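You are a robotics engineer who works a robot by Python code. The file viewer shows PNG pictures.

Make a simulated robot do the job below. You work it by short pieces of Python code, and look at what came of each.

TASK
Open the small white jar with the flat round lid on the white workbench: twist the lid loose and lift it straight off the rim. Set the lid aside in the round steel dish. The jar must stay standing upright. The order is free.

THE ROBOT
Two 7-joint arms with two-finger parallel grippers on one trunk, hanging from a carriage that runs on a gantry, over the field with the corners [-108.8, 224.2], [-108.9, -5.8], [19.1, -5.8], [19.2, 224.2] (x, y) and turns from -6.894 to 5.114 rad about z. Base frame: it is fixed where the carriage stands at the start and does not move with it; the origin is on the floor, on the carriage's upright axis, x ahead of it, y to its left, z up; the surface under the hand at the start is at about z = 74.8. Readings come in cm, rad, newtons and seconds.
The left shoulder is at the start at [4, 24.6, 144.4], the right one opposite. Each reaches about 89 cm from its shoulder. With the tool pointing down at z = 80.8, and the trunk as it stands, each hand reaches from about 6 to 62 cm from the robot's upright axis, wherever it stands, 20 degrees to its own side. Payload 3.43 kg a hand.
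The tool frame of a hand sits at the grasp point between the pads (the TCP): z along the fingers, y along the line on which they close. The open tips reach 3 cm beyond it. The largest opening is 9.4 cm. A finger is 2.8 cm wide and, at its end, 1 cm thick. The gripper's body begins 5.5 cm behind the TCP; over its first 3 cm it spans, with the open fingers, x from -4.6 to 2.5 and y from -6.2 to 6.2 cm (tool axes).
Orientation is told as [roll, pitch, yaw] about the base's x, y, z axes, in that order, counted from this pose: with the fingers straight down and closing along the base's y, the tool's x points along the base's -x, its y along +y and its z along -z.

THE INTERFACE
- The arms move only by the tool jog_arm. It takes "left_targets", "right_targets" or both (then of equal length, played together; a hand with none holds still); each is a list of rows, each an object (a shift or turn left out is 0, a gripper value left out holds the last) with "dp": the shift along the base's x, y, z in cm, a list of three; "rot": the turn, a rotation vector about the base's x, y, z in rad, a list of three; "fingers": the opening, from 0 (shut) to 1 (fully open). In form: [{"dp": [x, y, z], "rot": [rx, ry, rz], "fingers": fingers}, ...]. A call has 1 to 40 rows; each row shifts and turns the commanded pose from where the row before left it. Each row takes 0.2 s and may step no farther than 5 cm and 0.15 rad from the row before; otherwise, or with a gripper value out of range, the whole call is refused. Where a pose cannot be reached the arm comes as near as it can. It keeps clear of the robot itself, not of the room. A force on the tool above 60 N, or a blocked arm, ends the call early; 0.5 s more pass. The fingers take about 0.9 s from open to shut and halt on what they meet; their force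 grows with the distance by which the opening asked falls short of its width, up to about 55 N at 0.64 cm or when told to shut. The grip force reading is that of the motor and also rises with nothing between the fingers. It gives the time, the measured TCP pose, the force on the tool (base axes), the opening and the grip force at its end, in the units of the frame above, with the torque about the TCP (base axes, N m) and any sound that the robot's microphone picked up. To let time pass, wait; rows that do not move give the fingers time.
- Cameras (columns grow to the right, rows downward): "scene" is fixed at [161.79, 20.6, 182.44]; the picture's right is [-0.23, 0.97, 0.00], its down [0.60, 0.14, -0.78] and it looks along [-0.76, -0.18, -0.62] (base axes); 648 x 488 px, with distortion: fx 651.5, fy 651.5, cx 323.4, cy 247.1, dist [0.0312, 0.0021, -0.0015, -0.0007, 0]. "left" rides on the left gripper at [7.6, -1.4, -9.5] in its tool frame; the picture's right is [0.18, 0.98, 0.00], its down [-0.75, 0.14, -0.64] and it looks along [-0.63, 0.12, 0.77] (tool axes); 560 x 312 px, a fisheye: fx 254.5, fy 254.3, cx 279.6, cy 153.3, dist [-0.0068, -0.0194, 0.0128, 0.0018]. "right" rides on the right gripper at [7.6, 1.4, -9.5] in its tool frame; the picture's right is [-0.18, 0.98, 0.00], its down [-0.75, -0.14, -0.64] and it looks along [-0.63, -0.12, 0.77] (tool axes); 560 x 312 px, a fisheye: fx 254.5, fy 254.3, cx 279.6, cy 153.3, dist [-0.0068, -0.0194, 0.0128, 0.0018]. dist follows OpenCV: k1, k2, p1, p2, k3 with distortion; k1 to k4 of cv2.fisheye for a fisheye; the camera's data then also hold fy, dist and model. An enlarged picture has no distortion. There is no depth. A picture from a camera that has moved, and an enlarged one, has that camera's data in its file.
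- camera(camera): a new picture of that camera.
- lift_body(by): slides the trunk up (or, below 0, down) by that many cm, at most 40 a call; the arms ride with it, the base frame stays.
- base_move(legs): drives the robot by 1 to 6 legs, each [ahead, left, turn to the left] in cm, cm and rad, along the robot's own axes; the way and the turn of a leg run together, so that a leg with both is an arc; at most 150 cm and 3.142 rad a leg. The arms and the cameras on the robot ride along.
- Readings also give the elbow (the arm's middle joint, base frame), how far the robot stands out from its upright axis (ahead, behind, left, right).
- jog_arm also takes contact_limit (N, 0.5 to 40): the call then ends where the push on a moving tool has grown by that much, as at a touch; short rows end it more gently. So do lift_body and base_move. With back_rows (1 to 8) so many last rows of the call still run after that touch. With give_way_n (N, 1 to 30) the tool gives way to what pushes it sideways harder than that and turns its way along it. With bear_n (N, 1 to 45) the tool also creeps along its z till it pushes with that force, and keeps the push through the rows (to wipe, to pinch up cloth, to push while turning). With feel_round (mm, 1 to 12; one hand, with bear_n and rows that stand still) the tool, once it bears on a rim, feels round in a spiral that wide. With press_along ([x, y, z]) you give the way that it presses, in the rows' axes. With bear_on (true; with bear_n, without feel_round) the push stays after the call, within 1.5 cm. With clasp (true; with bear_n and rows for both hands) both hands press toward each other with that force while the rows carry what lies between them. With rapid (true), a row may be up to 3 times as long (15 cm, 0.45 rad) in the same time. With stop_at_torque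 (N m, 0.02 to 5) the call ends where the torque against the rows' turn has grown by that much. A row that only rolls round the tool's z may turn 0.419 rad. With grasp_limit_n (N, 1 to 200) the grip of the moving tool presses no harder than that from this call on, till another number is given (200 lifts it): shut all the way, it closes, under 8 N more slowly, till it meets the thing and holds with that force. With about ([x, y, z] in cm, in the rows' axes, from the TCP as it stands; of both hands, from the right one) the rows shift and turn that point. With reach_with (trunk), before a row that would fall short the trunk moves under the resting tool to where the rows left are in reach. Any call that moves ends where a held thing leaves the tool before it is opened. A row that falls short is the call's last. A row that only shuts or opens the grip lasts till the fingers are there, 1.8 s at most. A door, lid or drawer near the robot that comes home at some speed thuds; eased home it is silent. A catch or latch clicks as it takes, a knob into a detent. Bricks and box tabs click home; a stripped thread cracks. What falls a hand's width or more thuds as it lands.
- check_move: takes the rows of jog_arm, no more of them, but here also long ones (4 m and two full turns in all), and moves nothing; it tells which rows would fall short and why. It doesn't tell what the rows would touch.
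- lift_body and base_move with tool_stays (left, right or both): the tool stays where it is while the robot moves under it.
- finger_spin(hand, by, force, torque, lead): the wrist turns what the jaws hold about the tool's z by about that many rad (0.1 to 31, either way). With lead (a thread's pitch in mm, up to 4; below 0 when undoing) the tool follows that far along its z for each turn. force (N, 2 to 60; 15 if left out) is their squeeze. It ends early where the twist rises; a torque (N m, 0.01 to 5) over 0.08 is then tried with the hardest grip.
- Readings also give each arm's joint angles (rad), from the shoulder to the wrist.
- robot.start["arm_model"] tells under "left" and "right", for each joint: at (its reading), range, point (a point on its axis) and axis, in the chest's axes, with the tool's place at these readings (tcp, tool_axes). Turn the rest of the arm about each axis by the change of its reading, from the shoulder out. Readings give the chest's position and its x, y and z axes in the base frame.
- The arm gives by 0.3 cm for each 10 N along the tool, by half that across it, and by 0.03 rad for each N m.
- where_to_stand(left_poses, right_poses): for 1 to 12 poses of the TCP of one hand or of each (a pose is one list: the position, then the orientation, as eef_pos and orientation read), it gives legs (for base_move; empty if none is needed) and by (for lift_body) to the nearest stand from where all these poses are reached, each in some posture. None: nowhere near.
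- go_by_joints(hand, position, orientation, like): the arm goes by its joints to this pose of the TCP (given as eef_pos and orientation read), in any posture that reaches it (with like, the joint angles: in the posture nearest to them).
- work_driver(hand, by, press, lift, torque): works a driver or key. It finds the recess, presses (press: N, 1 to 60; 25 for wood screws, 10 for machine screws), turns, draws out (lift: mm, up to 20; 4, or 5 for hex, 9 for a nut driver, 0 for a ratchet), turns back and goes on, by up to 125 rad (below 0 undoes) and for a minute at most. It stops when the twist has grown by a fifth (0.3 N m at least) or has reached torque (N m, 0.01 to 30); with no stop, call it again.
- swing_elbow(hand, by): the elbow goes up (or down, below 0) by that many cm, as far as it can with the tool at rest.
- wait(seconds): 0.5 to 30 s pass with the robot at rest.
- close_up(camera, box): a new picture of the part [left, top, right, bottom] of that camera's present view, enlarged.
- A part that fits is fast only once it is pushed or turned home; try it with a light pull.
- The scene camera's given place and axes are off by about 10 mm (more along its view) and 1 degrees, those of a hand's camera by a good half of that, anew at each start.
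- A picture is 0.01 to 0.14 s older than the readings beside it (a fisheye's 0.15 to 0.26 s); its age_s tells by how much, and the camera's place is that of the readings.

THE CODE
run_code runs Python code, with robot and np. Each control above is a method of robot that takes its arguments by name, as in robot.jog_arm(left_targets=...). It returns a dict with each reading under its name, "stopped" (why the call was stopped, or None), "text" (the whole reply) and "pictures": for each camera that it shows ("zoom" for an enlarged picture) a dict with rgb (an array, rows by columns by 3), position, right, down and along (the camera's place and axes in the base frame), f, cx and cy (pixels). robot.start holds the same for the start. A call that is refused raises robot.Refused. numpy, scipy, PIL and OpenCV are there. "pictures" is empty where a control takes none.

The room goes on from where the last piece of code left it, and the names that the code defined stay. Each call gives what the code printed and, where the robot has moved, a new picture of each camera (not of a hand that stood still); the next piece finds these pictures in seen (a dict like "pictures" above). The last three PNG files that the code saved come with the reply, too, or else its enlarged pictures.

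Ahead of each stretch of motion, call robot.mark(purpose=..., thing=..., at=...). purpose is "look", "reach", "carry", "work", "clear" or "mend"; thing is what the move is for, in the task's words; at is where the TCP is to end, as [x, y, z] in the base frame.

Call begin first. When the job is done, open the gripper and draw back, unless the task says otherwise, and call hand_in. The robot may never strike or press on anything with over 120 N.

Request:
begin()

```text
The code runs in /workdir/runs/start0.
time_s: 0.0
left_eef_pos: [45.84, 7.33, 104.02]
left_orientation: [-0.001, 0.0, 0.001]
left_contact_force: [-0.8, -0.6, 0.1]
left_moment: [-0.01, -0.02, 0.0]
left_grip_width: 9.41
left_grasp_force: 0.0
left_joint angles: [0.209, -0.087, -0.384, 1.737, -0.003, -1.962, 0.396]
left_elbow: [13.71, 20.36, 111.99]
right_eef_pos: [30.74, -24.46, 102.02]
right_orientation: [0.0, 0.0, 0.0]
right_contact_force: [0.2, -0.2, 0.5]
right_moment: [0.0, -0.01, -0.02]
right_grip_width: 9.4
right_grasp_force: 0.0
right_joint angles: [0.939, 0.983, -1.41, 2.194, -1.459, -0.494, 2.724]
right_elbow: [21.51, -51.09, 132.15]
trunk travel left (down, up): [-59.7, 18.4]
robot x, y, heading: [0.2, -0.3, 0.001]
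stands out: [50.8, 9.4, 30.8, 58.1]
chest position: [0.07, 0.07, 144.35]
chest axes: [[1.0, 0.0, 0.0], [0.0, 1.0, 0.0], [0.0, 0.0, 1.0]]
at 0 s; pictures: scene, right, left
```

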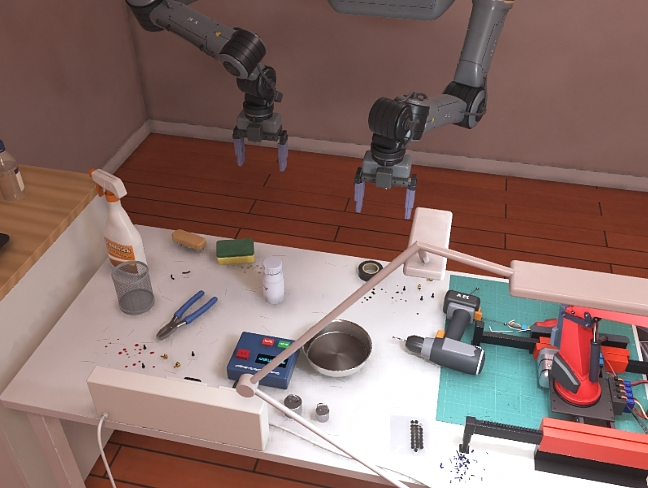

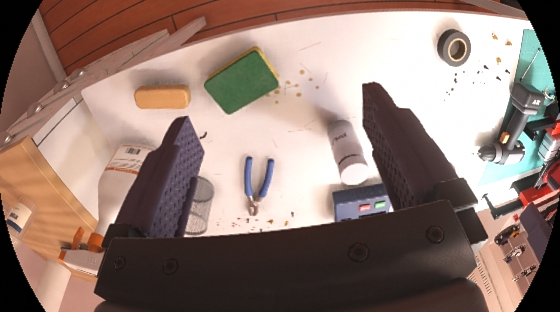

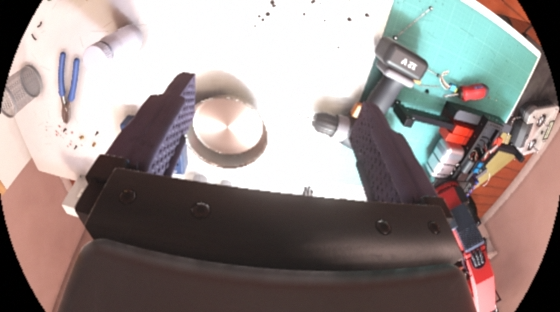

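```python
import numpy as np, cv2
from PIL import Image
print(robot.start.keys())
for k,p in robot.start['pictures'].items():
    print(k,{a:b for a,b in p.items() if a!='rgb'})
print(robot.start['arm_model'])
z1=robot.close_up(camera='scene',box=[233,245,313,315])
z2=robot.close_up(camera='right',box=[310,110,390,195])
z3=robot.close_up(camera='left',box=[70,10,160,75])
for z in (z1,z2,z3):
    print(z['text'])
    print({a:b for a,b in z['pictures']['zoom'].items() if a!='rgb'}, z['pictures']['zoom']['rgb'].shape)
```

```text
dict_keys(['stopped', 'text', 'time_s', 'left_eef_pos', 'left_orientation', 'left_contact_force', 'left_moment', 'left_grip_width', 'left_grasp_force', 'left_joint angles', 'left_elbow', 'right_eef_pos', 'right_orientation', 'right_contact_force', 'right_moment', 'right_grip_width', 'right_grasp_force', 'right_joint angles', 'right_elbow', 'trunk travel left (down, up)', 'robot x, y, heading', 'stands out', 'chest position', 'chest axes', 'pictures', 'arm_model'])
scene {'position': array([161.79,  20.6 , 182.44]), 'right': array([-0.226 ,  0.9741,  0.    ]), 'down': array([ 0.6047,  0.1403, -0.784 ]), 'along': array([-0.7637, -0.1772, -0.6207]), 'f': 651.5, 'cx': 323.4, 'cy': 247.1, 'fy': 651.5, 'dist': array([ 0.0312,  0.0021, -0.0015, -0.0007,  0.    ]), 'model': 'radial', 'age_s': 0.03}
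right {'position': array([ 23.  , -22.92, 111.59]), 'right': array([ 0.1845,  0.9828, -0.001 ]), 'down': array([ 0.7545, -0.141 ,  0.6409]), 'along': array([ 0.6297, -0.119 , -0.7676]), 'f': 254.5, 'cx': 279.6, 'cy': 153.3, 'fy': 254.3, 'dist': array([-0.0068, -0.0194,  0.0128,  0.0018]), 'model': 'fisheye', 'age_s': 0.181}
left {'position': array([ 38.21,   5.73, 113.41]), 'right': array([-0.1856,  0.9826,  0.0013]), 'down': array([0.7544, 0.1416, 0.641 ]), 'along': array([ 0.6296,  0.12  , -0.7676]), 'f': 254.5, 'cx': 279.6, 'cy': 153.3, 'fy': 254.3, 'dist': array([-0.0068, -0.0194,  0.0128,  0.0018]), 'model': 'fisheye', 'age_s': 0.195}
{'left': {'at': [0.20892, -0.08744, -0.38345, 1.73573, -0.00401, -1.96192, 0.39654], 'range': [[-1.15192, 2.96706], [-0.40143, 2.56563], [-2.56563, 2.56563], [0.03491, 2.51327], [-1.46608, 1.46608], [-2.00713, 2.00713], [-3.00197, 3.00197]], 'point': [[4.0, 17.32, 0.0], [4.0, 24.62, 0.0], [6.1, 23.73, -9.9], [13.82, 20.5, -32.31], [39.1, 10.04, -24.41], [45.76, 7.25, -21.43], [45.76, 7.25, -26.93]], 'axis': [[0.0, -1.0, 0.0], [0.9782, 0.0, 0.2074], [-0.2066, 0.0872, 0.9745], [-0.3828, -0.9238, 0.0015], [-0.3517, 0.1473, 0.9244], [-0.3862, -0.9224, 0.0], [0.0, 0.0, 1.0]], 'slides': [False, False, False, False, False, False, False], 'tcp': [45.76, 7.25, -40.43], 'tool_axes': [[-1.0, 0.0, 0.0], [0.0, 1.0, 0.0], [0.0, 0.0, -1.0]]}, 'right': {'at': [0.93811, 0.98314, -1.40935, 2.1937, -1.45997, -0.49375, 2.72498], 'range': [[-1.15192, 2.96706], [-0.40143, 2.56563], [-2.56563, 2.56563], [0.03491, 2.51327], [-1.46608, 1.46608], [-2.00713, 2.00713], [-3.00197, 3.00197]], 'point': [[4.0, -17.32, 0.0], [4.0, -24.62, 0.0], [8.54, -33.08, -3.33], [21.52, -51.1, -12.22], [34.06, -25.9, -16.47], [30.67, -24.4, -23.35], [30.67, -24.41, -28.85]], 'axis':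 [[0.0, -1.0, 0.0], [-0.5913, 0.0, -0.8065], [0.4471, -0.8323, -0.3278], [0.4757, -0.0891, 0.8751], [0.805, -0.3568, -0.474], [0.4049, 0.9144, -0.0006], [-0.0002, -0.0005, -1.0]], 'slides': [False, False, False, False, False, False, False], 'tcp': [30.67, -24.41, -42.35], 'tool_axes': [[-1.0, 0.0001, 0.0002], [0.0001, 1.0, -0.0005], [-0.0002, -0.0005, -1.0]]}}
6.97 times; it has an f, cx and cy of its own
{'position': array([161.79,  20.6 , 182.44]), 'right': array([-0.226 ,  0.9741,  0.    ]), 'down': array([ 0.6047,  0.1403, -0.784 ]), 'along': array([-0.7637, -0.1772, -0.6207]), 'f': 4537.7, 'cx': 674.5, 'cy': 14.6, 'age_s': 0.03} (488, 648, 3)
6.09 times; it has an f, cx and cy of its own
{'position': array([ 23.  , -22.92, 111.59]), 'right': array([ 0.1845,  0.9828, -0.001 ]), 'down': array([ 0.7545, -0.141 ,  0.6409]), 'along': array([ 0.6297, -0.119 , -0.7676]), 'f': 1549.6, 'cx': -177.1, 'cy': 285.0, 'age_s': 0.181} (560, 560, 3)
2.81 times; it has an f, cx and cy of its own
{'position': array([ 38.21,   5.73, 113.41]), 'right': array([-0.1856,  0.9826,  0.0013]), 'down': array([0.7544, 0.1416, 0.641 ]), 'along': array([ 0.6296,  0.12  , -0.7676]), 'f': 714.2, 'cx': 937.6, 'cy': 724.4, 'age_s': 0.195} (560, 560, 3)
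at 0 s; pictures: 002_zoom.png, 003_zoom.png, 004_zoom.png
```

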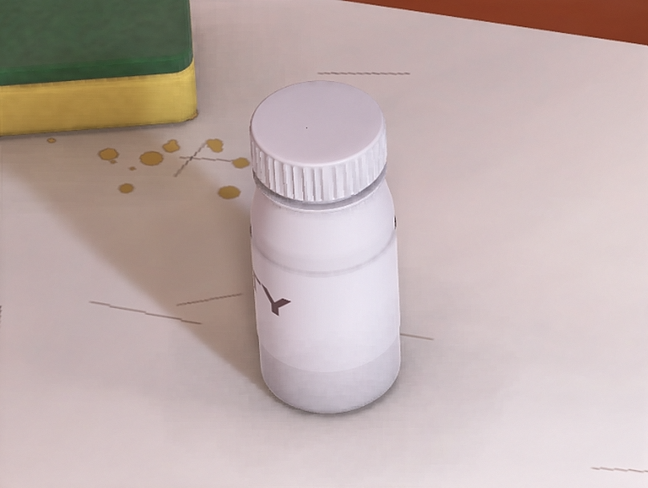

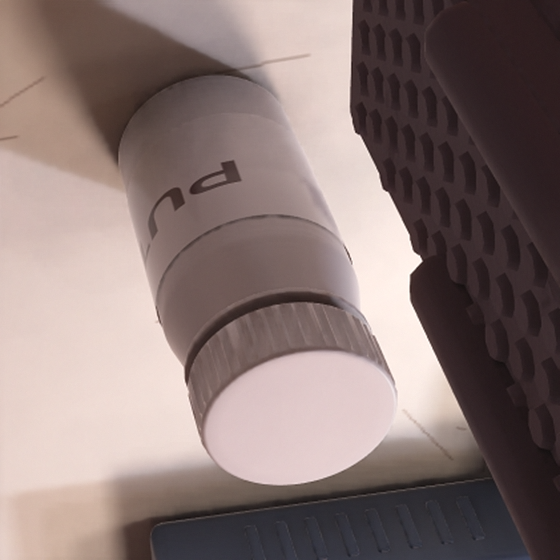

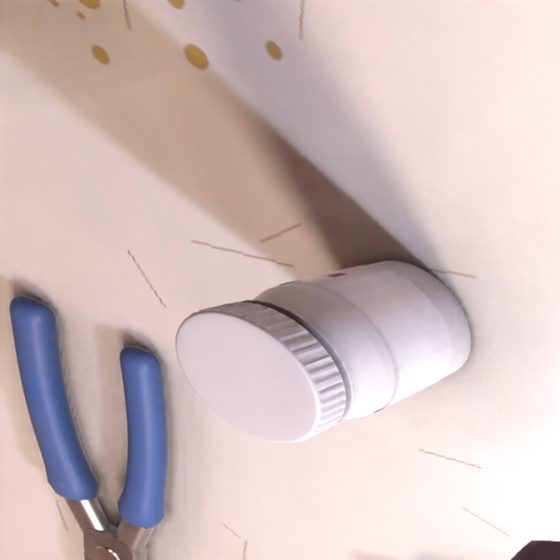

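```python
def ray(p,u,v):
    x=(u-p['cx'])/p['f']; y=(v-p['cy'])/p.get('fy',p['f'])
    m=p.get('model')
    if m=='fisheye':
        q=cv2.fisheye.undistortPoints(np.array([[[x,y]]],float),np.eye(3),np.array(p['dist'],float)); x,y=q[0,0]
    elif m=='radial':
        q=cv2.undistortPoints(np.array([[[x,y]]],float),np.eye(3),np.array(p['dist'],float)); x,y=q[0,0]
    d=x*np.array(p['right'])+y*np.array(p['down'])+np.array(p['along'])
    return np.array(p['position'],float),d/np.linalg.norm(d)
def proj(p,P):
    P=np.atleast_2d(np.array(P,float))-p['position']
    c=np.stack([P@p['right'],P@p['down'],P@p['along']],1)
    m=p.get('model')
    if m=='fisheye':
        r=np.hypot(c[:,0],c[:,1]); th=np.arctan2(r,c[:,2]); k=p['dist']
        td=th*(1+k[0]*th**2+k[1]*th**4+k[2]*th**6+k[3]*th**8)
        xy=c[:,:2]*(td/np.maximum(r,1e-9))[:,None]
    elif m=='radial':
        xy=cv2.projectPoints(c,np.zeros(3),np.zeros(3),np.eye(3),np.array(p['dist'],float))[0][:,0]
    else: xy=c[:,:2]/c[:,2:]
    return xy*[p['f'],p.get('fy',p['f'])]+[p['cx'],p['cy']]
def tri(rays):
    A=np.zeros((3,3));b=np.zeros(3)
    for o,d in rays:
        M=np.eye(3)-np.outer(d,d);A+=M;b+=M@o
    P=np.linalg.solve(A,b)
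    return P,[round(float(np.linalg.norm(np.cross(P-o,d))),2) for o,d in rays]
def onz(r,z):
    o,d=r; return o+d*(z-o[2])/d[2]
S,R_,L_=[z['pictures']['zoom'] for z in (z1,z2,z3)]
rs=[ray(S,318,123),ray(R_,300,417),ray(L_,247,377)]
print(tri(rs)); print(tri(rs[1:]))
for z in (84,85,86,87): print(z,[onz(r,z).round(2) for r in rs])
print('base',onz(ray(S,331,368),74.8), onz(ray(R_,200,140),74.8), onz(ray(L_,420,315),74.8))
a=robot.close_up(camera='scene',box=[200,180,520,420])
b=robot.close_up(camera='scene',box=[290,305,390,385])
c=robot.close_up(camera='left',box=[170,70,290,190])
```

```text
(array([ 50.1215721 , -17.23583843,  85.43507544]), [0.53, 0.62, 0.56])
(array([ 49.35912403, -16.83433096,  86.40783282]), [0.11, 0.11])
84 [array([ 49.18, -17.95,  84.  ]), array([ 52.04, -16.28,  84.  ]), array([ 50.24, -18.74,  84.  ])]
85 [array([ 50.32, -17.55,  85.  ]), array([ 50.99, -16.52,  85.  ]), array([ 49.83, -17.9 ,  85.  ])]
86 [array([ 51.46, -17.16,  86.  ]), array([ 49.93, -16.76,  86.  ]), array([ 49.42, -17.07,  86.  ])]
87 [array([ 52.61, -16.77,  87.  ]), array([ 48.88, -17.01,  87.  ]), array([ 49.01, -16.24,  87.  ])]
base [ 51.34928959 -17.29446231  74.8       ] [ 49.84309889 -16.99311575  74.8       ] [ 49.48272114 -17.15379022  74.8       ]
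at 0 s; pictures: 005_zoom.png, 006_zoom.png, 007_zoom.png
```

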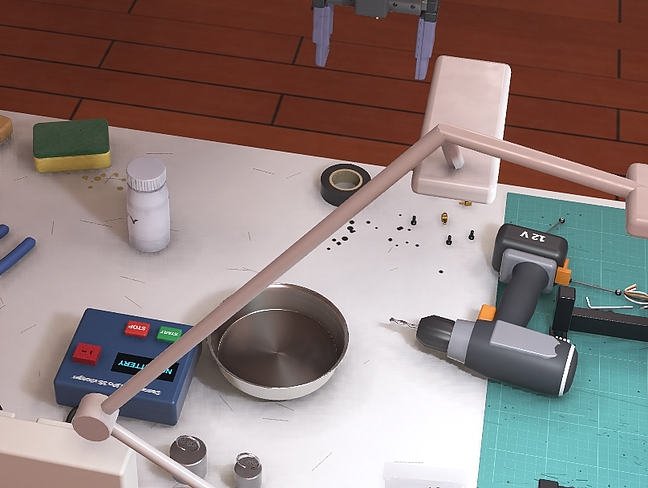

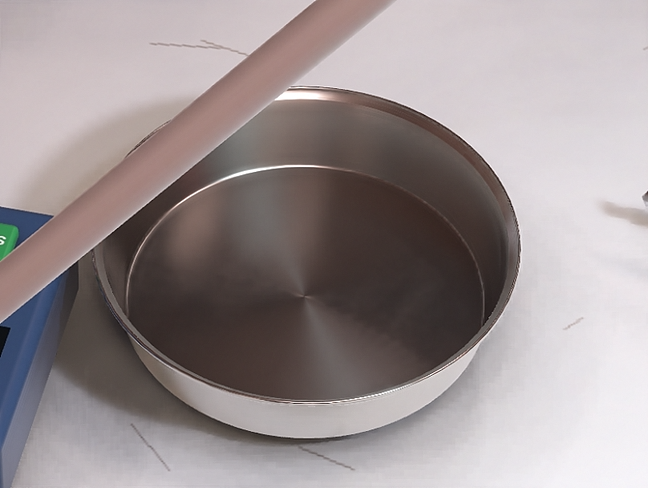

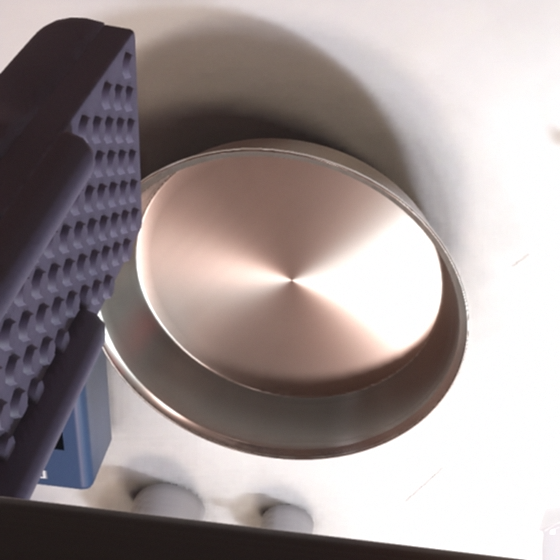

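```python
B=b['pictures']['zoom'];C=c['pictures']['zoom']
print('dish floor',tri([ray(B,305,297),ray(C,292,280)]), onz(ray(B,305,297),75.1), onz(ray(C,292,280),75.1))
P0=robot.start['pictures']
ims=[]
for cam in ('right','left'):
    im=cv2.resize(P0[cam]['rgb'],None,fx=2,fy=2,interpolation=cv2.INTER_CUBIC).copy()
    for (u,v),col in (((430,245),(255,0,0)),((245,385),(0,255,0)),((330,315),(0,0,255)),((560,280),(255,255,0))):
        r=ray(P0['scene'],u,v)
        for z in range(80,150,10):
            P=onz(r,z); q=proj(P0[cam],P)[0]*2
            cv2.circle(im,tuple(int(t) for t in q),3,col,-1); cv2.putText(im,str(z),tuple(int(t) for t in q),0,0.35,col)
            if cam=='right': print((u,v),P.round(0))
    ims.append(im)
Image.fromarray(np.vstack(ims)).save('lamp.png')
d=robot.close_up(camera='right',box=[440,170,560,312])
Image.fromarray(d['pictures']['zoom']['rgb']).save('d.png')
Image.fromarray(cv2.resize(P0['scene']['rgb'],None,fx=2,fy=2,interpolation=cv2.INTER_CUBIC)).save('s.png')
```

```text
dish floor (array([65.49871672,  1.23078634, 74.7163642 ]), [0.08, 0.08]) [65.84921079  1.38431775 75.1       ] [65.23964516  1.19210186 75.1       ]
(430, 245) [29. 18. 80.]
(430, 245) [42. 18. 90.]
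(430, 245) [ 55.  18. 100.]
(430, 245) [ 68.  18. 110.]
(430, 245) [ 81.  19. 120.]
(430, 245) [ 94.  19. 130.]
(430, 245) [107.  19. 140.]
(245, 385) [ 83. -14.  80.]
(245, 385) [ 90. -10.  90.]
(245, 385) [ 98.  -7. 100.]
(245, 385) [106.  -4. 110.]
(245, 385) [113.  -0. 120.]
(245, 385) [121.   3. 130.]
(245, 385) [129.   6. 140.]
(330, 315) [59. -2. 80.]
(330, 315) [69.  1. 90.]
(330, 315) [ 79.   3. 100.]
(330, 315) [ 89.   5. 110.]
(330, 315) [ 99.   7. 120.]
(330, 315) [109.   9. 130.]
(330, 315) [119.  11. 140.]
(560, 280) [35. 49. 80.]
(560, 280) [48. 46. 90.]
(560, 280) [ 60.  43. 100.]
(560, 280) [ 72.  41. 110.]
(560, 280) [ 85.  38. 120.]
(560, 280) [ 97.  35. 130.]
(560, 280) [109.  32. 140.]
at 0 s; pictures: lamp.png, d.png, s.png
```

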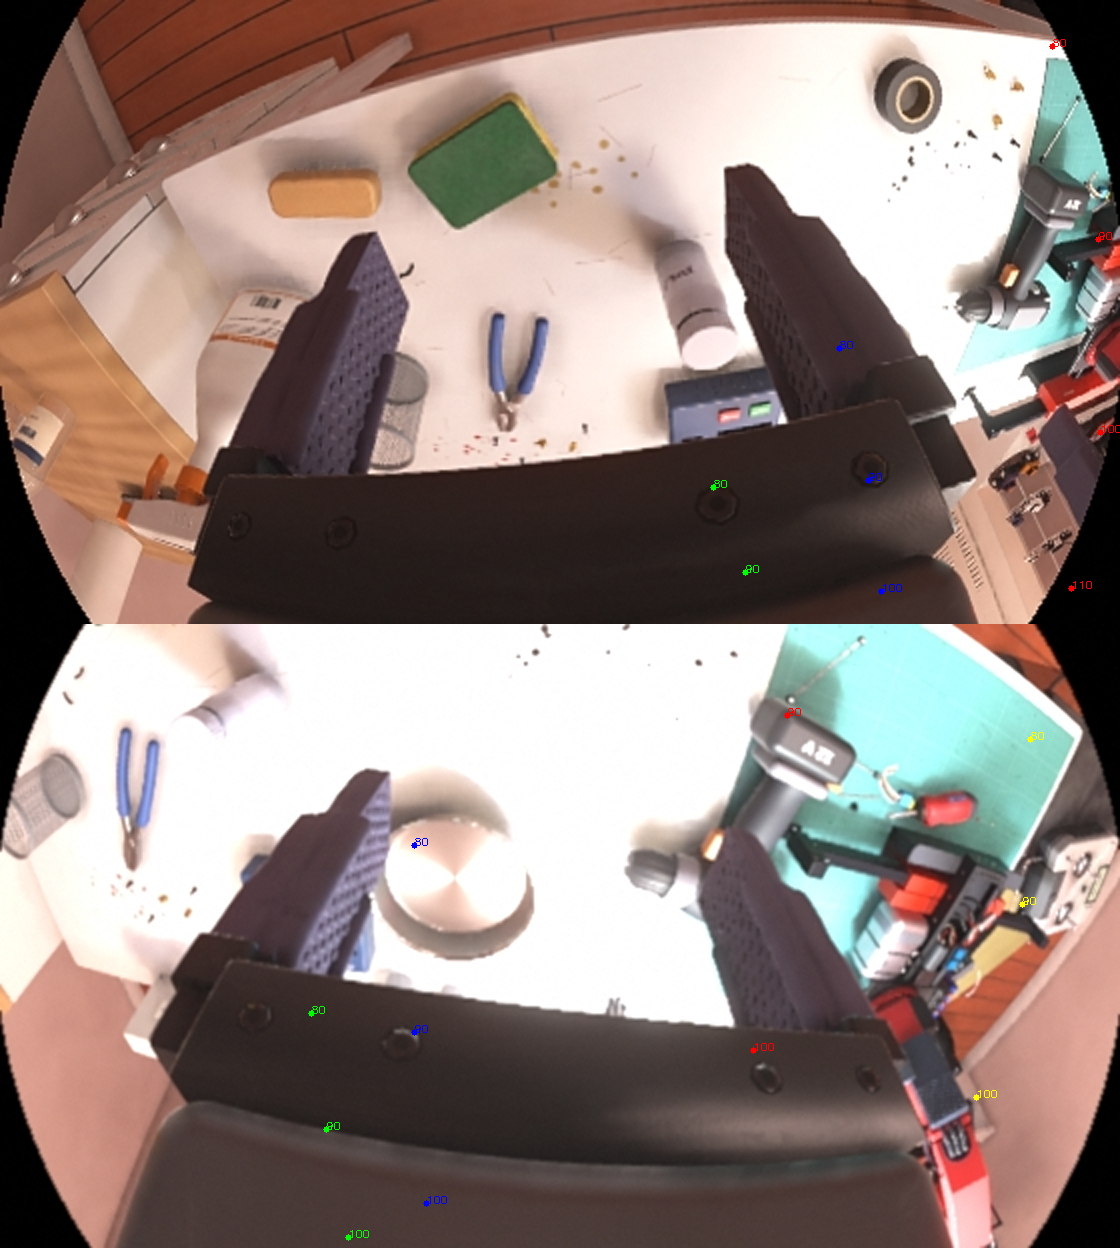

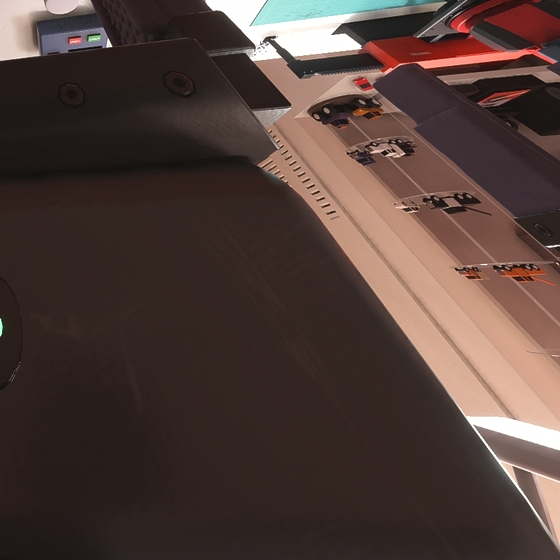

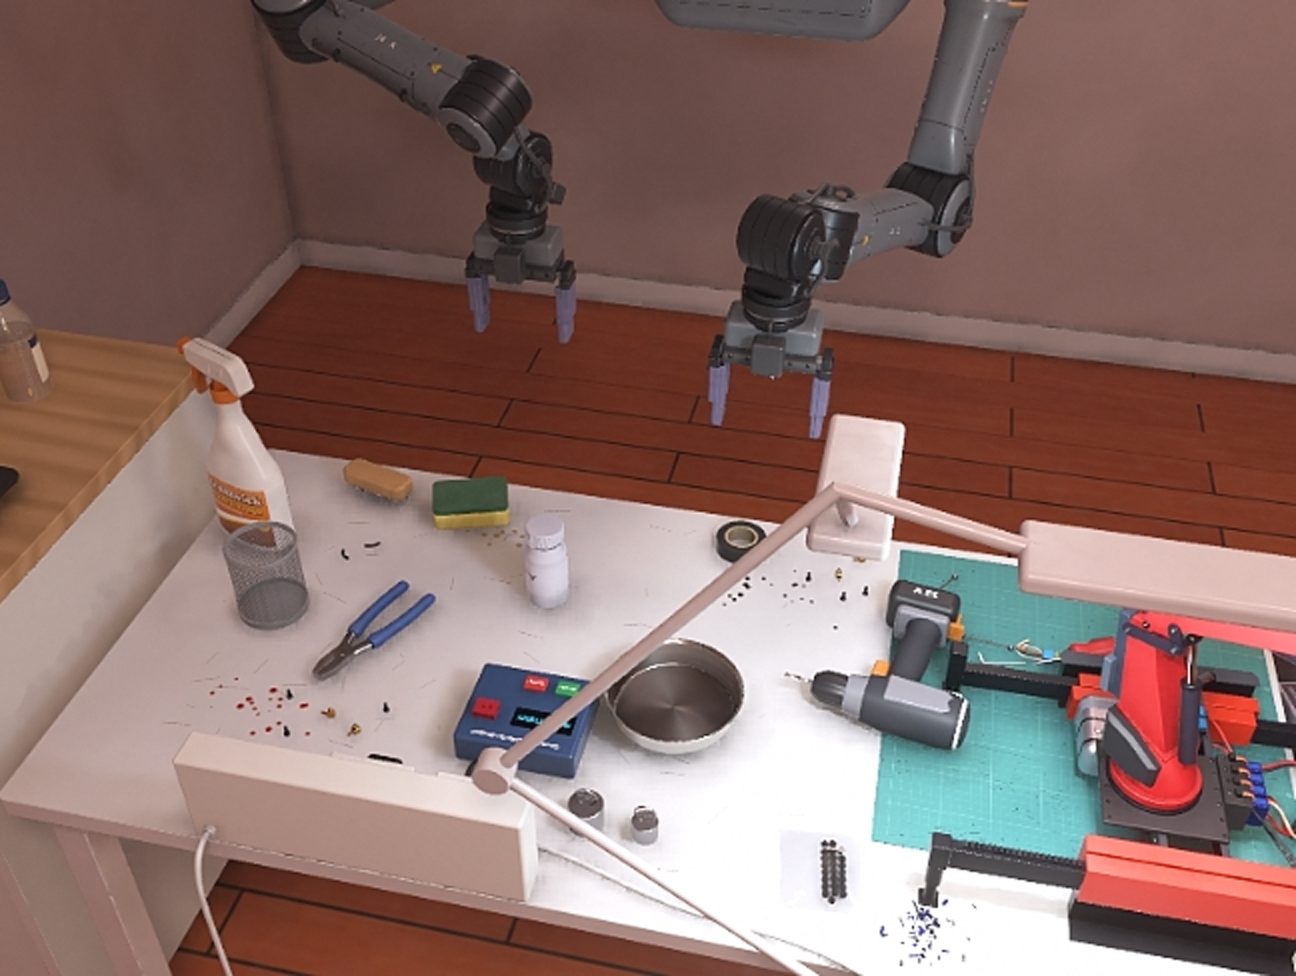

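```python
from scipy.spatial.transform import Rotation as Rot, Slerp
from scipy.optimize import least_squares
D=d['pictures']['zoom']
print('lamp',tri([ray(D,490,425),ray(P0['scene'],430,275)]))
sc=P0['scene']
for n,(u,v,z) in dict(sp1=(216,241,78),sp2=(253,238,78),sp3=(254,254,78),sp4=(217,258,78),edge1=(300,249,74.8),edge2=(200,234,74.8),tape=(370,268,76.7),ch1=(243,332,79),ch2=(300,341,79),pl=(215,299,75.5),cup=(135,302,75)).items():
    print(n,onz(ray(sc,u,v),z).round(1))
for u,v in ((204,85),(256,49),(278,83),(229,114)): print('sponge R',onz(ray(P0['right'],u,v),78).round(1))
print('edge R',onz(ray(P0['right'],330,15),74.8))
# dish rim
rimB=[(521,250),(300,86),(93,245),(305,404),(450,130),(460,358),(150,350)]
rimC=[(468,330),(310,459),(103,335),(250,148),(400,195),(180,420),(430,415)]
def res(x):
    r=[]
    for p,pts in ((B,rimB),(C,rimC)):
        for u,v in pts:
            P=onz(ray(p,u,v),x[2]); r.append(np.hypot(*(P[:2]-x[:2]))-x[3])
    return r
s=least_squares(res,[65,1,79,7.5]);print('rim',s.x,np.round(s.fun,2))
R0=np.diag([-1.,1,-1])
def Rof(o): return Rot.from_euler('xyz',o).as_matrix()@R0
def oof(R): return Rot.from_matrix(R@R0.T).as_euler('xyz')
def side(psi,phi):
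    z=np.array([np.cos(psi)*np.cos(phi),np.sin(psi)*np.cos(phi),-np.sin(phi)])
    x=np.array([np.cos(psi)*np.sin(phi),np.sin(psi)*np.sin(phi),np.cos(phi)])
    return np.stack([x,np.cross(z,x),z],1)
Rg=side(0,np.radians(15)); print(oof(Rg))
w=robot.where_to_stand(left_poses=[[49.5,-17,87.5,0,0,0],[49.5,-17,95,0,0,0],[65.3,1.2,78,0,0,0],[65.3,1.2,92,0,0,0]],right_poses=[[48.5,-17,79.5,*oof(Rg)],[40,-17,82,*oof(Rg)]])
print(w['text'])
```

```text
lamp (array([ 86.69440627,  19.74822254, 119.49230541]), [0.47, 0.47])
sp1 [ 37.1 -37.1  78. ]
sp2 [ 33.7 -28.1  78. ]
sp3 [ 40.  -25.8  78. ]
sp4 [ 43.7 -34.4  78. ]
edge1 [ 31.5 -16.   74.8]
edge2 [ 31.4 -44.2  74.8]
tape [37.3  3.7 76.7]
ch1 [ 67.8 -19.3  79. ]
ch2 [67.5 -6.5 79. ]
pl [ 55.7 -30.7  75.5]
cup [ 60.5 -49.2  75. ]
sponge R [ 35.6 -36.6  78. ]
sponge R [ 32.  -27.9  78. ]
sponge R [ 37.7 -25.9  78. ]
sponge R [ 41.3 -34.4  78. ]
edge R [ 29.50067722 -16.94742426  74.8       ]
rim [65.44575433  1.31139066 77.73385755  7.67491431] [-0.02  0.   -0.06  0.02 -0.06  0.   -0.06 -0.14  0.14 -0.01  0.08  0.09
 -0.03  0.02]
[0.         1.30899694 3.14159265]
legs: [[7.5, 0.0, 0.0], [0.0, 0.0, -0.262]]
by: -30.0
at 0 s; pictures: scene
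```

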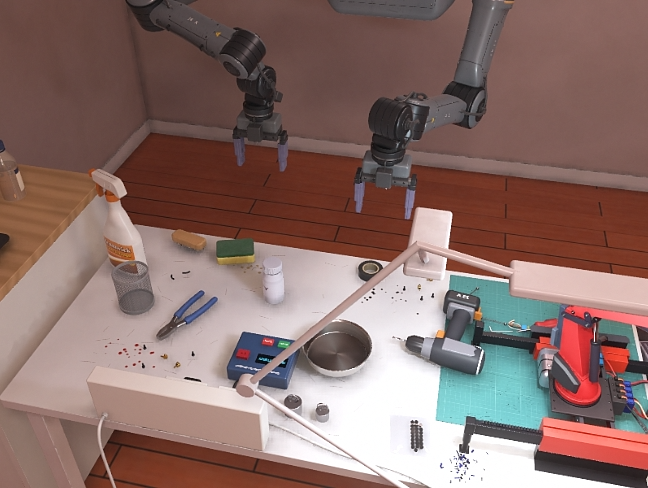

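```python
AM=robot.start['arm_model']
def fk(h,q,chest=(0.07,0.07,144.35),yaw=0):
    m=AM[h]; R=np.eye(3); t=np.zeros(3); pts=[]; axs=[]
    for i in range(7):
        p=np.array(m['point'][i]); a=np.array(m['axis'][i]); a=a/np.linalg.norm(a)
        pts.append(R@p+t); axs.append(R@a)
        Ri=cv2.Rodrigues(a*(q[i]-m['at'][i]))[0]
        t=t+R@(p-Ri@p); R=R@Ri
    tcp=R@np.array(m['tcp'])+t; T=R@np.array(m['tool_axes']).T
    C=cv2.Rodrigues(np.array([0,0,float(yaw)]))[0]
    return C@tcp+chest, C@T, np.array(pts)@C.T+chest, np.array(axs)@C.T
def ik(h,P,R,q0,chest,yaw,w=0.02):
    lo,hi=np.array(AM[h]['range']).T; mid=(lo+hi)/2; hw=(hi-lo)/2
    def f(q):
        p,T,_,_=fk(h,q,chest,yaw)
        return np.r_[(p-P),30*Rot.from_matrix(T@R.T).as_rotvec(),w*10*((q-mid)/hw)**3]
    s=least_squares(f,np.clip(q0,lo+1e-3,hi-1e-3),bounds=(lo,hi),max_nfev=60)
    return s.x,np.linalg.norm(s.fun[:6])
np.set_printoptions(precision=2,suppress=True,linewidth=160)
qL=np.array(AM['left']['at']);qR=np.array(AM['right']['at'])
for cx,cz,yaw in ((7.5,114.4,-0.262),(10,125,-0.262),(12,128,-0.262),(15,128,0),(15,122,0),(12,125,-0.4),(17,132,-0.2)):
    ch=np.array([cx,0,cz]); print('stand',ch,yaw)
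    for n,P in (('lid',[49.5,-17,87.5]),('dish',[65.3,1.2,78]),('dishup',[65.3,1.2,92])):
        q,e=ik('left',np.array(P),R0,qL,ch,yaw); print('  L',n,q,round(e,2),'elbow',fk('left',q,ch,yaw)[2][3])
    for psi in (0,0.5):
      for n,back in (('grasp',1),('pre',9)):
        Rg=side(psi,np.radians(15)); P=np.array([49.5,-17,79.3])-back*Rg[:,2]
        q,e=ik('right',P,Rg,np.array([0,0.5,-0.5,1.7,0,0,0.]),ch,yaw); print('  R',psi,n,q,round(e,2),'elbow',fk('right',q,ch,yaw)[2][3])
```

```text
stand [  7.5   0.  114.4] -0.262
  L lid [ 0.4  -0.28 -0.58  1.65  0.   -2.01  0.9 ] 5.85 elbow [29.35  8.22 85.91]
  L dish [ 0.48  0.   -0.29  1.51  0.33 -1.99  0.22] 0.0 elbow [35.18 17.19 85.72]
  L dishup [ 0.58 -0.09 -0.14  1.6   0.   -2.01  0.43] 7.97 elbow [37.1  13.98 87.83]
  R 0 grasp [ 0.3   0.59 -1.4   2.06  1.04 -0.6  -2.9 ] 0.0 elbow [  9.88 -43.07  86.11]
  R 0 pre [ 0.51  0.67 -1.86  2.25  1.47 -0.57 -3.  ] 0.85 elbow [ 12.95 -46.2   89.17]
  R 0.5 grasp [ 0.6   0.93 -1.5   2.08  0.4  -0.3  -2.37] 0.0 elbow [ 11.   -52.54  95.62]
  R 0.5 pre [ 0.38  1.15 -1.37  2.27  0.42 -0.22 -2.44] 0.0 elbow [  3.84 -55.19  99.13]
stand [ 10   0 125] -0.262
  L lid [ 0.37 -0.16 -0.79  1.61  0.38 -2.01  0.71] 0.0 elbow [31.83 11.92 94.9 ]
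  L dish [ 0.35 -0.03 -0.3   1.39  0.45 -1.75  0.11] 0.0 elbow [33.59 17.22 94.2 ]
  L dishup [ 0.41 -0.07 -0.17  1.65  0.   -2.01  0.45] 2.37 elbow [35.07 15.66 95.21]
  R 0 grasp [ 0.19  0.55 -1.42  1.78  1.   -0.35 -2.73] 0.0 elbow [  9.55 -40.89  95.09]
  R 0 pre [-0.08  0.62 -1.3   1.98  1.03 -0.23 -2.92] 0.0 elbow [  1.53 -41.05  95.7 ]
  R 0.5 grasp [ 0.48  0.82 -1.6   1.81  0.55 -0.09 -2.42] 0.0 elbow [ 12.94 -49.6  102.34]
  R 0.5 pre [ 0.31  1.02 -1.51  1.99  0.57 -0.02 -2.5 ] 0.0 elbow [  6.68 -52.72 105.55]
stand [ 12   0 128] -0.262
  L lid [ 0.32 -0.14 -0.84  1.61  0.41 -1.95  0.72] 0.0 elbow [32.34 12.9  97.04]
  L dish [ 0.28 -0.04 -0.3   1.39  0.41 -1.68  0.15] 0.0 elbow [33.47 17.42 96.33]
  L dishup [ 0.33 -0.07 -0.19  1.69  0.   -2.01  0.46] 1.01 elbow [35.   16.38 97.11]
  R 0 grasp [ 0.12  0.53 -1.4   1.71  1.   -0.27 -2.7 ] 0.0 elbow [  9.79 -39.89  97.5 ]
  R 0 pre [-0.13  0.61 -1.3   1.9   1.03 -0.14 -2.87] 0.0 elbow [  2.21 -40.34  98.62]
  R 0.5 grasp [ 0.42  0.79 -1.61  1.74  0.6  -0.03 -2.44] 0.0 elbow [ 14.01 -48.7  104.2 ]
  R 0.5 pre [ 0.26  0.99 -1.54  1.91  0.62  0.05 -2.52] 0.0 elbow [  8.04 -51.88 107.43]
stand [ 15   0 128] 0
  L lid [ 0.31 -0.3  -1.02  1.47  0.37 -1.9   0.69] 0.0 elbow [30.3  12.16 98.43]
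  L dish [ 0.35 -0.17 -0.39  1.24 -0.24 -1.63  0.66] 0.0 elbow [33.23 17.71 97.88]
  L dishup [ 0.46 -0.13 -0.57  1.53  0.34 -2.01  0.25] 0.0 elbow [36.17 18.59 99.26]
  R 0 grasp [-0.31  0.55 -1.03  1.84  1.06 -0.09 -2.82] 0.0 elbow [ 11.4  -40.09  98.67]
  R 0 pre [-0.53  0.57 -1.    1.96  1.1   0.06 -2.91] 0.0 elbow [  5.28 -40.63 101.3 ]
  R 0.5 grasp [ 0.04  0.94 -1.41  1.86  0.83  0.01 -2.53] 0.0 elbow [ 20.48 -50.23 105.66]
  R 0.5 pre [-0.18  1.08 -1.33  1.98  0.91  0.13 -2.59] 0.0 elbow [ 16.33 -53.   109.43]
stand [ 15   0 122] 0
  L lid [ 0.28 -0.36 -0.89  1.57  0.   -2.01  0.94] 0.79 elbow [29.51 10.32 92.98]
  L dish [ 0.4  -0.14 -0.57  1.37  0.44 -1.8   0.15] 0.0 elbow [34.27 18.13 92.3 ]
  L dishup [ 0.45 -0.22 -0.42  1.59  0.   -2.01  0.47] 3.52 elbow [35.86 16.1  93.71]
  R 0 grasp [-0.35  0.6  -1.    2.06  1.07 -0.17 -2.97] 0.0 elbow [ 10.37 -41.56  93.79]
  R 0 pre [-0.23  0.72 -1.44  2.16  1.46 -0.1  -3.  ] 0.03 elbow [ 13.06 -44.59  95.1 ]
  R 0.5 grasp [ 0.04  1.06 -1.38  2.08  0.82 -0.08 -2.59] 0.0 elbow [ 20.31 -52.58 102.66]
  R 0.5 pre [-0.2   1.2  -1.33  2.2   0.92  0.06 -2.65] 0.0 elbow [ 16.73 -55.13 107.12]
stand [ 12   0 125] -0.4
  L lid [ 0.2  -0.14 -0.59  1.78  0.   -2.01  1.  ] 0.81 elbow [31.29 11.7  92.87]
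  L dish [ 0.19  0.06 -0.21  1.6   0.44 -1.8   0.17] 0.0 elbow [34.55 18.67 92.36]
  L dishup [ 0.24 -0.01 -0.06  1.86  0.   -2.01  0.46] 3.88 elbow [35.18 16.2  92.83]
  R 0 grasp [ 0.28  0.51 -1.55  1.76  0.97 -0.36 -2.7 ] 0.0 elbow [  8.79 -40.45  95.21]
  R 0 pre [ 0.04  0.62 -1.45  1.97  0.99 -0.25 -2.9 ] 0.0 elbow [  0.78 -40.65  95.68]
  R 0.5 grasp [ 0.55  0.74 -1.65  1.78  0.47 -0.07 -2.43] 0.0 elbow [ 10.87 -48.59 101.73]
  R 0.5 pre [ 0.41  0.96 -1.57  1.97  0.47 -0.   -2.51] 0.0 elbow [  4.04 -51.49 104.74]
stand [ 17   0 132] -0.2
  L lid [ 0.22 -0.14 -0.95  1.59  0.37 -1.85  0.8 ] 0.0 elbow [ 33.3   14.31 100.06]
  L dish [ 0.2  -0.05 -0.21  1.39 -0.5  -1.59  0.92] 0.0 elbow [34.69 19.01 99.44]
  L dishup [ 0.27  0.03 -0.46  1.73  0.35 -1.98  0.31] 0.0 elbow [ 37.15  20.55 100.05]
  R 0 grasp [-0.1   0.52 -1.27  1.64  1.02 -0.08 -2.71] 0.0 elbow [ 11.14 -38.45 101.17]
  R 0 pre [-0.32  0.58 -1.2   1.8   1.05  0.04 -2.82] 0.0 elbow [  4.52 -39.1  103.29]
  R 0.5 grasp [ 0.24  0.8  -1.58  1.68  0.73  0.07 -2.49] 0.0 elbow [ 17.53 -47.92 106.98]
  R 0.5 pre [ 0.07  0.97 -1.51  1.82  0.77  0.17 -2.56] 0.0 elbow [ 12.38 -50.97 110.42]
at 0 s; pictures: none, as the robot has not moved
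```

```python
def marg(h,q):
    lo,hi=np.array(AM[h]['range']).T; return np.minimum(q-lo,hi-q)
for cx,cy,cz,yaw in ((11,-1.5,130,-0.28),(12,-2,132,-0.3),(12,-2,134,-0.33),(13,-2,132,-0.25),(10,-2,132,-0.35)):
    ch=np.array([cx,cy,cz]); print('stand',ch,yaw)
    for n,P in (('lid',[49.5,-17,87.5]),('lidup',[49.5,-17,93]),('dish',[65.3,1.2,78]),('dishup',[65.3,1.2,89])):
        q,e=ik('left',np.array(P),R0,qL,ch,yaw); print('  L',n,q,round(e,2),marg('left',q).min().round(2),'elbow',fk('left',q,ch,yaw)[2][3])
    for psi in (0.1,):
      for n,back in (('grasp',1.2),('pre',9)):
        Rg=side(psi,np.radians(11)); P=np.array([49.5,-17,79.6])-back*Rg[:,2]
        q,e=ik('right',P,Rg,np.array([0,0.5,-1.2,1.7,1,0,-2.6]),ch,yaw); print('  R',psi,n,q,round(e,2),marg('right',q).min().round(2),'elbow, wrist',fk('right',q,ch,yaw)[2][3:6].ravel())
robot.close_up(camera='scene',box=[210,60,320,180]);robot.close_up(camera='scene',box=[335,90,445,225])
```

```text
stand [ 11.   -1.5 130. ] -0.28
  L lid [ 0.28 -0.1  -0.8   1.61  0.41 -1.9   0.68] 0.0 0.1 elbow [31.03 12.52 98.43]
  L lidup [ 0.25 -0.18 -0.64  1.72  0.   -2.01  0.94] 0.64 0.0 elbow [29.46 10.43 98.64]
  L dish [ 0.26 -0.04 -0.18  1.36  0.16 -1.63  0.3 ] 0.0 0.36 elbow [32.35 16.09 98.09]
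  L dishup [ 0.32  0.04 -0.29  1.61  0.36 -1.93  0.2 ] 0.0 0.08 elbow [34.81 17.69 98.81]
  R 0.1 grasp [ 0.19  0.5  -1.47  1.58  0.95 -0.14 -2.61] 0.0 0.4 elbow, wrist [ 10.13 -41.04  99.42  22.09 -20.31  84.02  29.77 -18.98  83.46]
  R 0.1 pre [-0.02  0.61 -1.39  1.76  0.98 -0.03 -2.74] 0.0 0.26 elbow, wrist [  3.2  -42.49 100.49  14.49 -20.61  86.2   22.15 -19.74  84.95]
stand [ 12  -2 132] -0.3
  L lid [ 0.23 -0.07 -0.79  1.62  0.41 -1.86  0.7 ] 0.0 0.15 elbow [31.15 12.94 99.79]
  L lidup [ 0.28 -0.07 -0.79  1.73  0.36 -2.01  0.75] 0.0 0.0 elbow [ 32.69  12.45 100.33]
  L dish [ 0.26 -0.01 -0.02  1.31 -0.68 -1.57  1.  ] 0.0 0.4 elbow [ 34.2   16.64 100.06]
  L dishup [ 0.26  0.05 -0.27  1.63  0.38 -1.9   0.19] 0.0 0.11 elbow [ 34.55  17.77 100.07]
  R 0.1 grasp [ 0.17  0.46 -1.48  1.5   0.95 -0.09 -2.58] 0.0 0.42 elbow, wrist [ 10.35 -40.16 100.81  22.09 -20.13  84.34  29.77 -18.98  83.46]
  R 0.1 pre [-0.03  0.58 -1.41  1.68  0.98  0.01 -2.72] 0.0 0.28 elbow, wrist [  3.54 -41.75 101.9   14.53 -20.48  86.5   22.15 -19.74  84.95]
stand [ 12  -2 134] -0.33
  L lid [ 0.2  -0.06 -0.76  1.6   0.41 -1.81  0.69] 0.0 0.19 elbow [ 30.88  13.09 101.46]
  L lidup [ 0.25 -0.05 -0.78  1.72  0.38 -1.96  0.75] 0.0 0.05 elbow [ 32.53  12.88 101.91]
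  L dish [ 0.26  0.04 -0.03  1.26 -0.77 -1.5   1.11] 0.0 0.44 elbow [ 35.31  17.49 102.1 ]
  L dishup [ 0.23  0.06 -0.24  1.62  0.41 -1.85  0.16] 0.0 0.16 elbow [ 34.2   17.68 101.71]
  R 0.1 grasp [ 0.19  0.41 -1.51  1.39  0.94 -0.06 -2.53] 0.0 0.47 elbow, wrist [ 10.29 -38.84 102.36  22.11 -20.    84.58  29.77 -18.98  83.46]
  R 0.1 pre [ 0.01  0.54 -1.44  1.59  0.97  0.03 -2.67] 0.0 0.33 elbow, wrist [  3.58 -40.69 103.33  14.56 -20.39  86.66  22.15 -19.74  84.95]
stand [ 13  -2 132] -0.25
  L lid [ 0.24 -0.1  -0.84  1.61  0.4  -1.86  0.7 ] 0.0 0.15 elbow [31.13 12.98 99.93]
  L lidup [ 0.29 -0.1  -0.85  1.71  0.38 -2.    0.75] 0.0 0.0 elbow [ 32.83  12.56 100.52]
  L dish [ 0.27 -0.02 -0.08  1.3  -0.69 -1.57  1.02] 0.0 0.38 elbow [ 34.45  17.01 100.21]
  L dishup [ 0.28  0.04 -0.33  1.62  0.39 -1.89  0.19] 0.0 0.11 elbow [ 34.7   18.05 100.19]
  R 0.1 grasp [ 0.1   0.49 -1.42  1.53  0.97 -0.07 -2.62] 0.0 0.38 elbow, wrist [ 10.88 -40.46 100.82  22.1  -20.    84.51  29.77 -18.98  83.46]
  R 0.1 pre [-0.11  0.59 -1.34  1.7   1.    0.04 -2.74] 0.0 0.26 elbow, wrist [  4.21 -41.9  102.21  14.57 -20.37  86.75  22.15 -19.74  84.95]
stand [ 10  -2 132] -0.35
  L lid [ 0.24 -0.06 -0.72  1.62  0.42 -1.86  0.67] 0.0 0.15 elbow [30.5  12.51 99.81]
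  L lidup [ 0.29 -0.05 -0.72  1.73  0.37 -2.01  0.73] 0.0 0.0 elbow [ 32.06  12.07 100.36]
  L dish [ 0.28  0.02  0.05  1.28 -0.72 -1.56  1.02] 0.0 0.42 elbow [ 34.2   16.22 100.36]
  L dishup [ 0.27  0.06 -0.2   1.61  0.37 -1.89  0.17] 0.0 0.12 elbow [ 34.1   17.04 100.25]
  R 0.1 grasp [ 0.27  0.42 -1.55  1.43  0.93 -0.13 -2.53] 0.0 0.47 elbow, wrist [  9.63 -39.64 100.92  22.1  -20.32  84.13  29.77 -18.98  83.46]
  R 0.1 pre [ 0.08  0.55 -1.48  1.64  0.96 -0.04 -2.68] 0.0 0.32 elbow, wrist [  2.75 -41.51 101.58  14.49 -20.66  86.15  22.15 -19.74  84.95]
at 0 s; pictures: 011_zoom.png, 012_zoom.png
```

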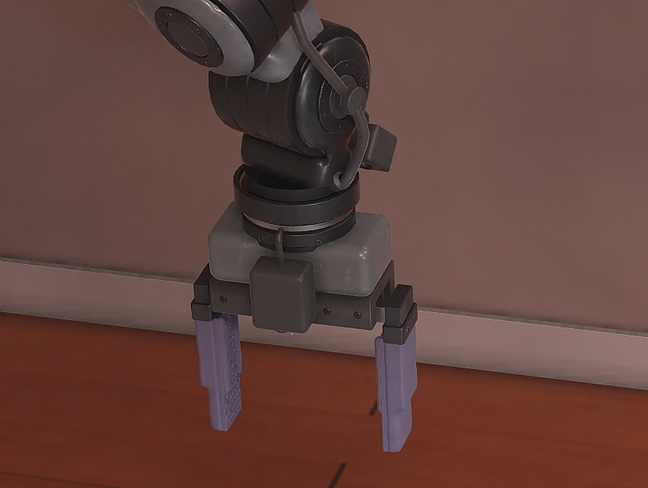

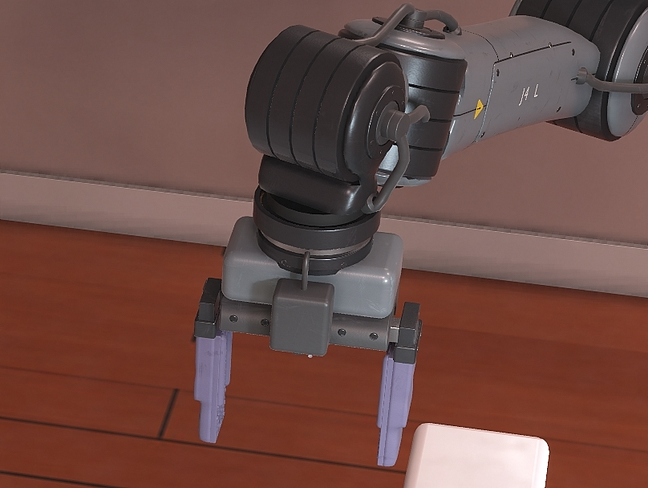

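```python
def show(r,hs=('left','right')):
    global cur
    cur={**cur,**r}
    print('t',r['time_s'],'stopped:',r['stopped'])
    for h in hs:
        print(' ',h,[ (k,np.round(cur[h+'_'+k],3).tolist()) for k in ('eef_pos','orientation','contact_force','moment','grip_width','grasp_force','joint angles')])
    print('  chest',cur['chest position'],cur['robot x, y, heading'], {k:v for k,v in r.items() if k not in robot.start})
cur=dict(robot.start)
robot.mark(purpose='reach',thing='small white jar',at=[48.3,-17.1,79.8])
r=robot.base_move(legs=[[12.3,0,-0.33]]);show(r)
if not r['stopped']:
    r=robot.lift_body(by=-10);show(r)
print(r['text'])
```

```text
t 1.7 stopped: None
  left [('eef_pos', [57.98, -9.7, 104.05]), ('orientation', [-0.001, 0.0, -0.322]), ('contact_force', [0.1, -0.3, -0.5]), ('moment', [0.03, 0.0, -0.01]), ('grip_width', 9.41), ('grasp_force', 0.1), ('joint angles', [0.209, -0.087, -0.384, 1.737, -0.003, -1.962, 0.396])]
  right [('eef_pos', [33.42, -35.03, 102.12]), ('orientation', [0.0, 0.0, -0.322]), ('contact_force', [-0.6, 1.0, -0.4]), ('moment', [0.0, -0.03, 0.02]), ('grip_width', 9.4), ('grasp_force', 0.1), ('joint angles', [0.937, 0.983, -1.41, 2.194, -1.459, -0.494, 2.724])]
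  chest [12.25, -2.03, 144.39] [11.99, -2.21, -0.319] {}
t 3.5 stopped: None
  left [('eef_pos', [57.86, -9.6, 94.13]), ('orientation', [-0.001, 0.0, -0.322]), ('contact_force', [0.5, 0.6, -0.1]), ('moment', [-0.01, 0.0, -0.02]), ('grip_width', 9.41), ('grasp_force', 0.0), ('joint angles', [0.209, -0.089, -0.382, 1.737, -0.007, -1.963, 0.398])]
  right [('eef_pos', [33.58, -35.01, 92.13]), ('orientation', [0.0, 0.0, -0.322]), ('contact_force', [0.4, -1.3, 0.3]), ('moment', [0.02, 0.0, -0.05]), ('grip_width', 9.4), ('grasp_force', 0.1), ('joint angles', [0.939, 0.984, -1.407, 2.197, -1.464, -0.492, 2.728])]
  chest [12.19, -2.06, 134.35] [12.02, -2.22, -0.319] {}
time_s: 3.5
left_eef_pos: [57.86, -9.6, 94.13]
left_orientation: [-0.001, 0.0, -0.322]
left_contact_force: [0.5, 0.6, -0.1]
left_moment: [-0.01, 0.0, -0.02]
left_grip_width: 9.41
left_grasp_force: 0.0
left_joint angles: [0.209, -0.089, -0.382, 1.737, -0.007, -1.963, 0.398]
left_elbow: [31.8, 13.0, 102.08]
right_eef_pos: [33.58, -35.01, 92.13]
right_orientation: [0.0, 0.0, -0.322]
right_contact_force: [0.4, -1.3, 0.3]
right_moment: [0.02, 0.0, -0.05]
right_grip_width: 9.4
right_grasp_force: 0.1
right_joint angles: [0.939, 0.984, -1.407, 2.197, -1.464, -0.492, 2.728]
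right_elbow: [16.24, -57.38, 122.25]
trunk travel left (down, up): [-49.7, 28.4]
robot x, y, heading: [12.02, -2.22, -0.319]
stands out: [50.8, 9.4, 30.8, 58.1]
chest position: [12.19, -2.06, 134.35]
chest axes: [[0.9484, -0.3171, 0.0002], [0.3171, 0.9484, 0.0], [-0.0001, 0.0001, 1.0]]
at 4 s; pictures: scene, right, left
```

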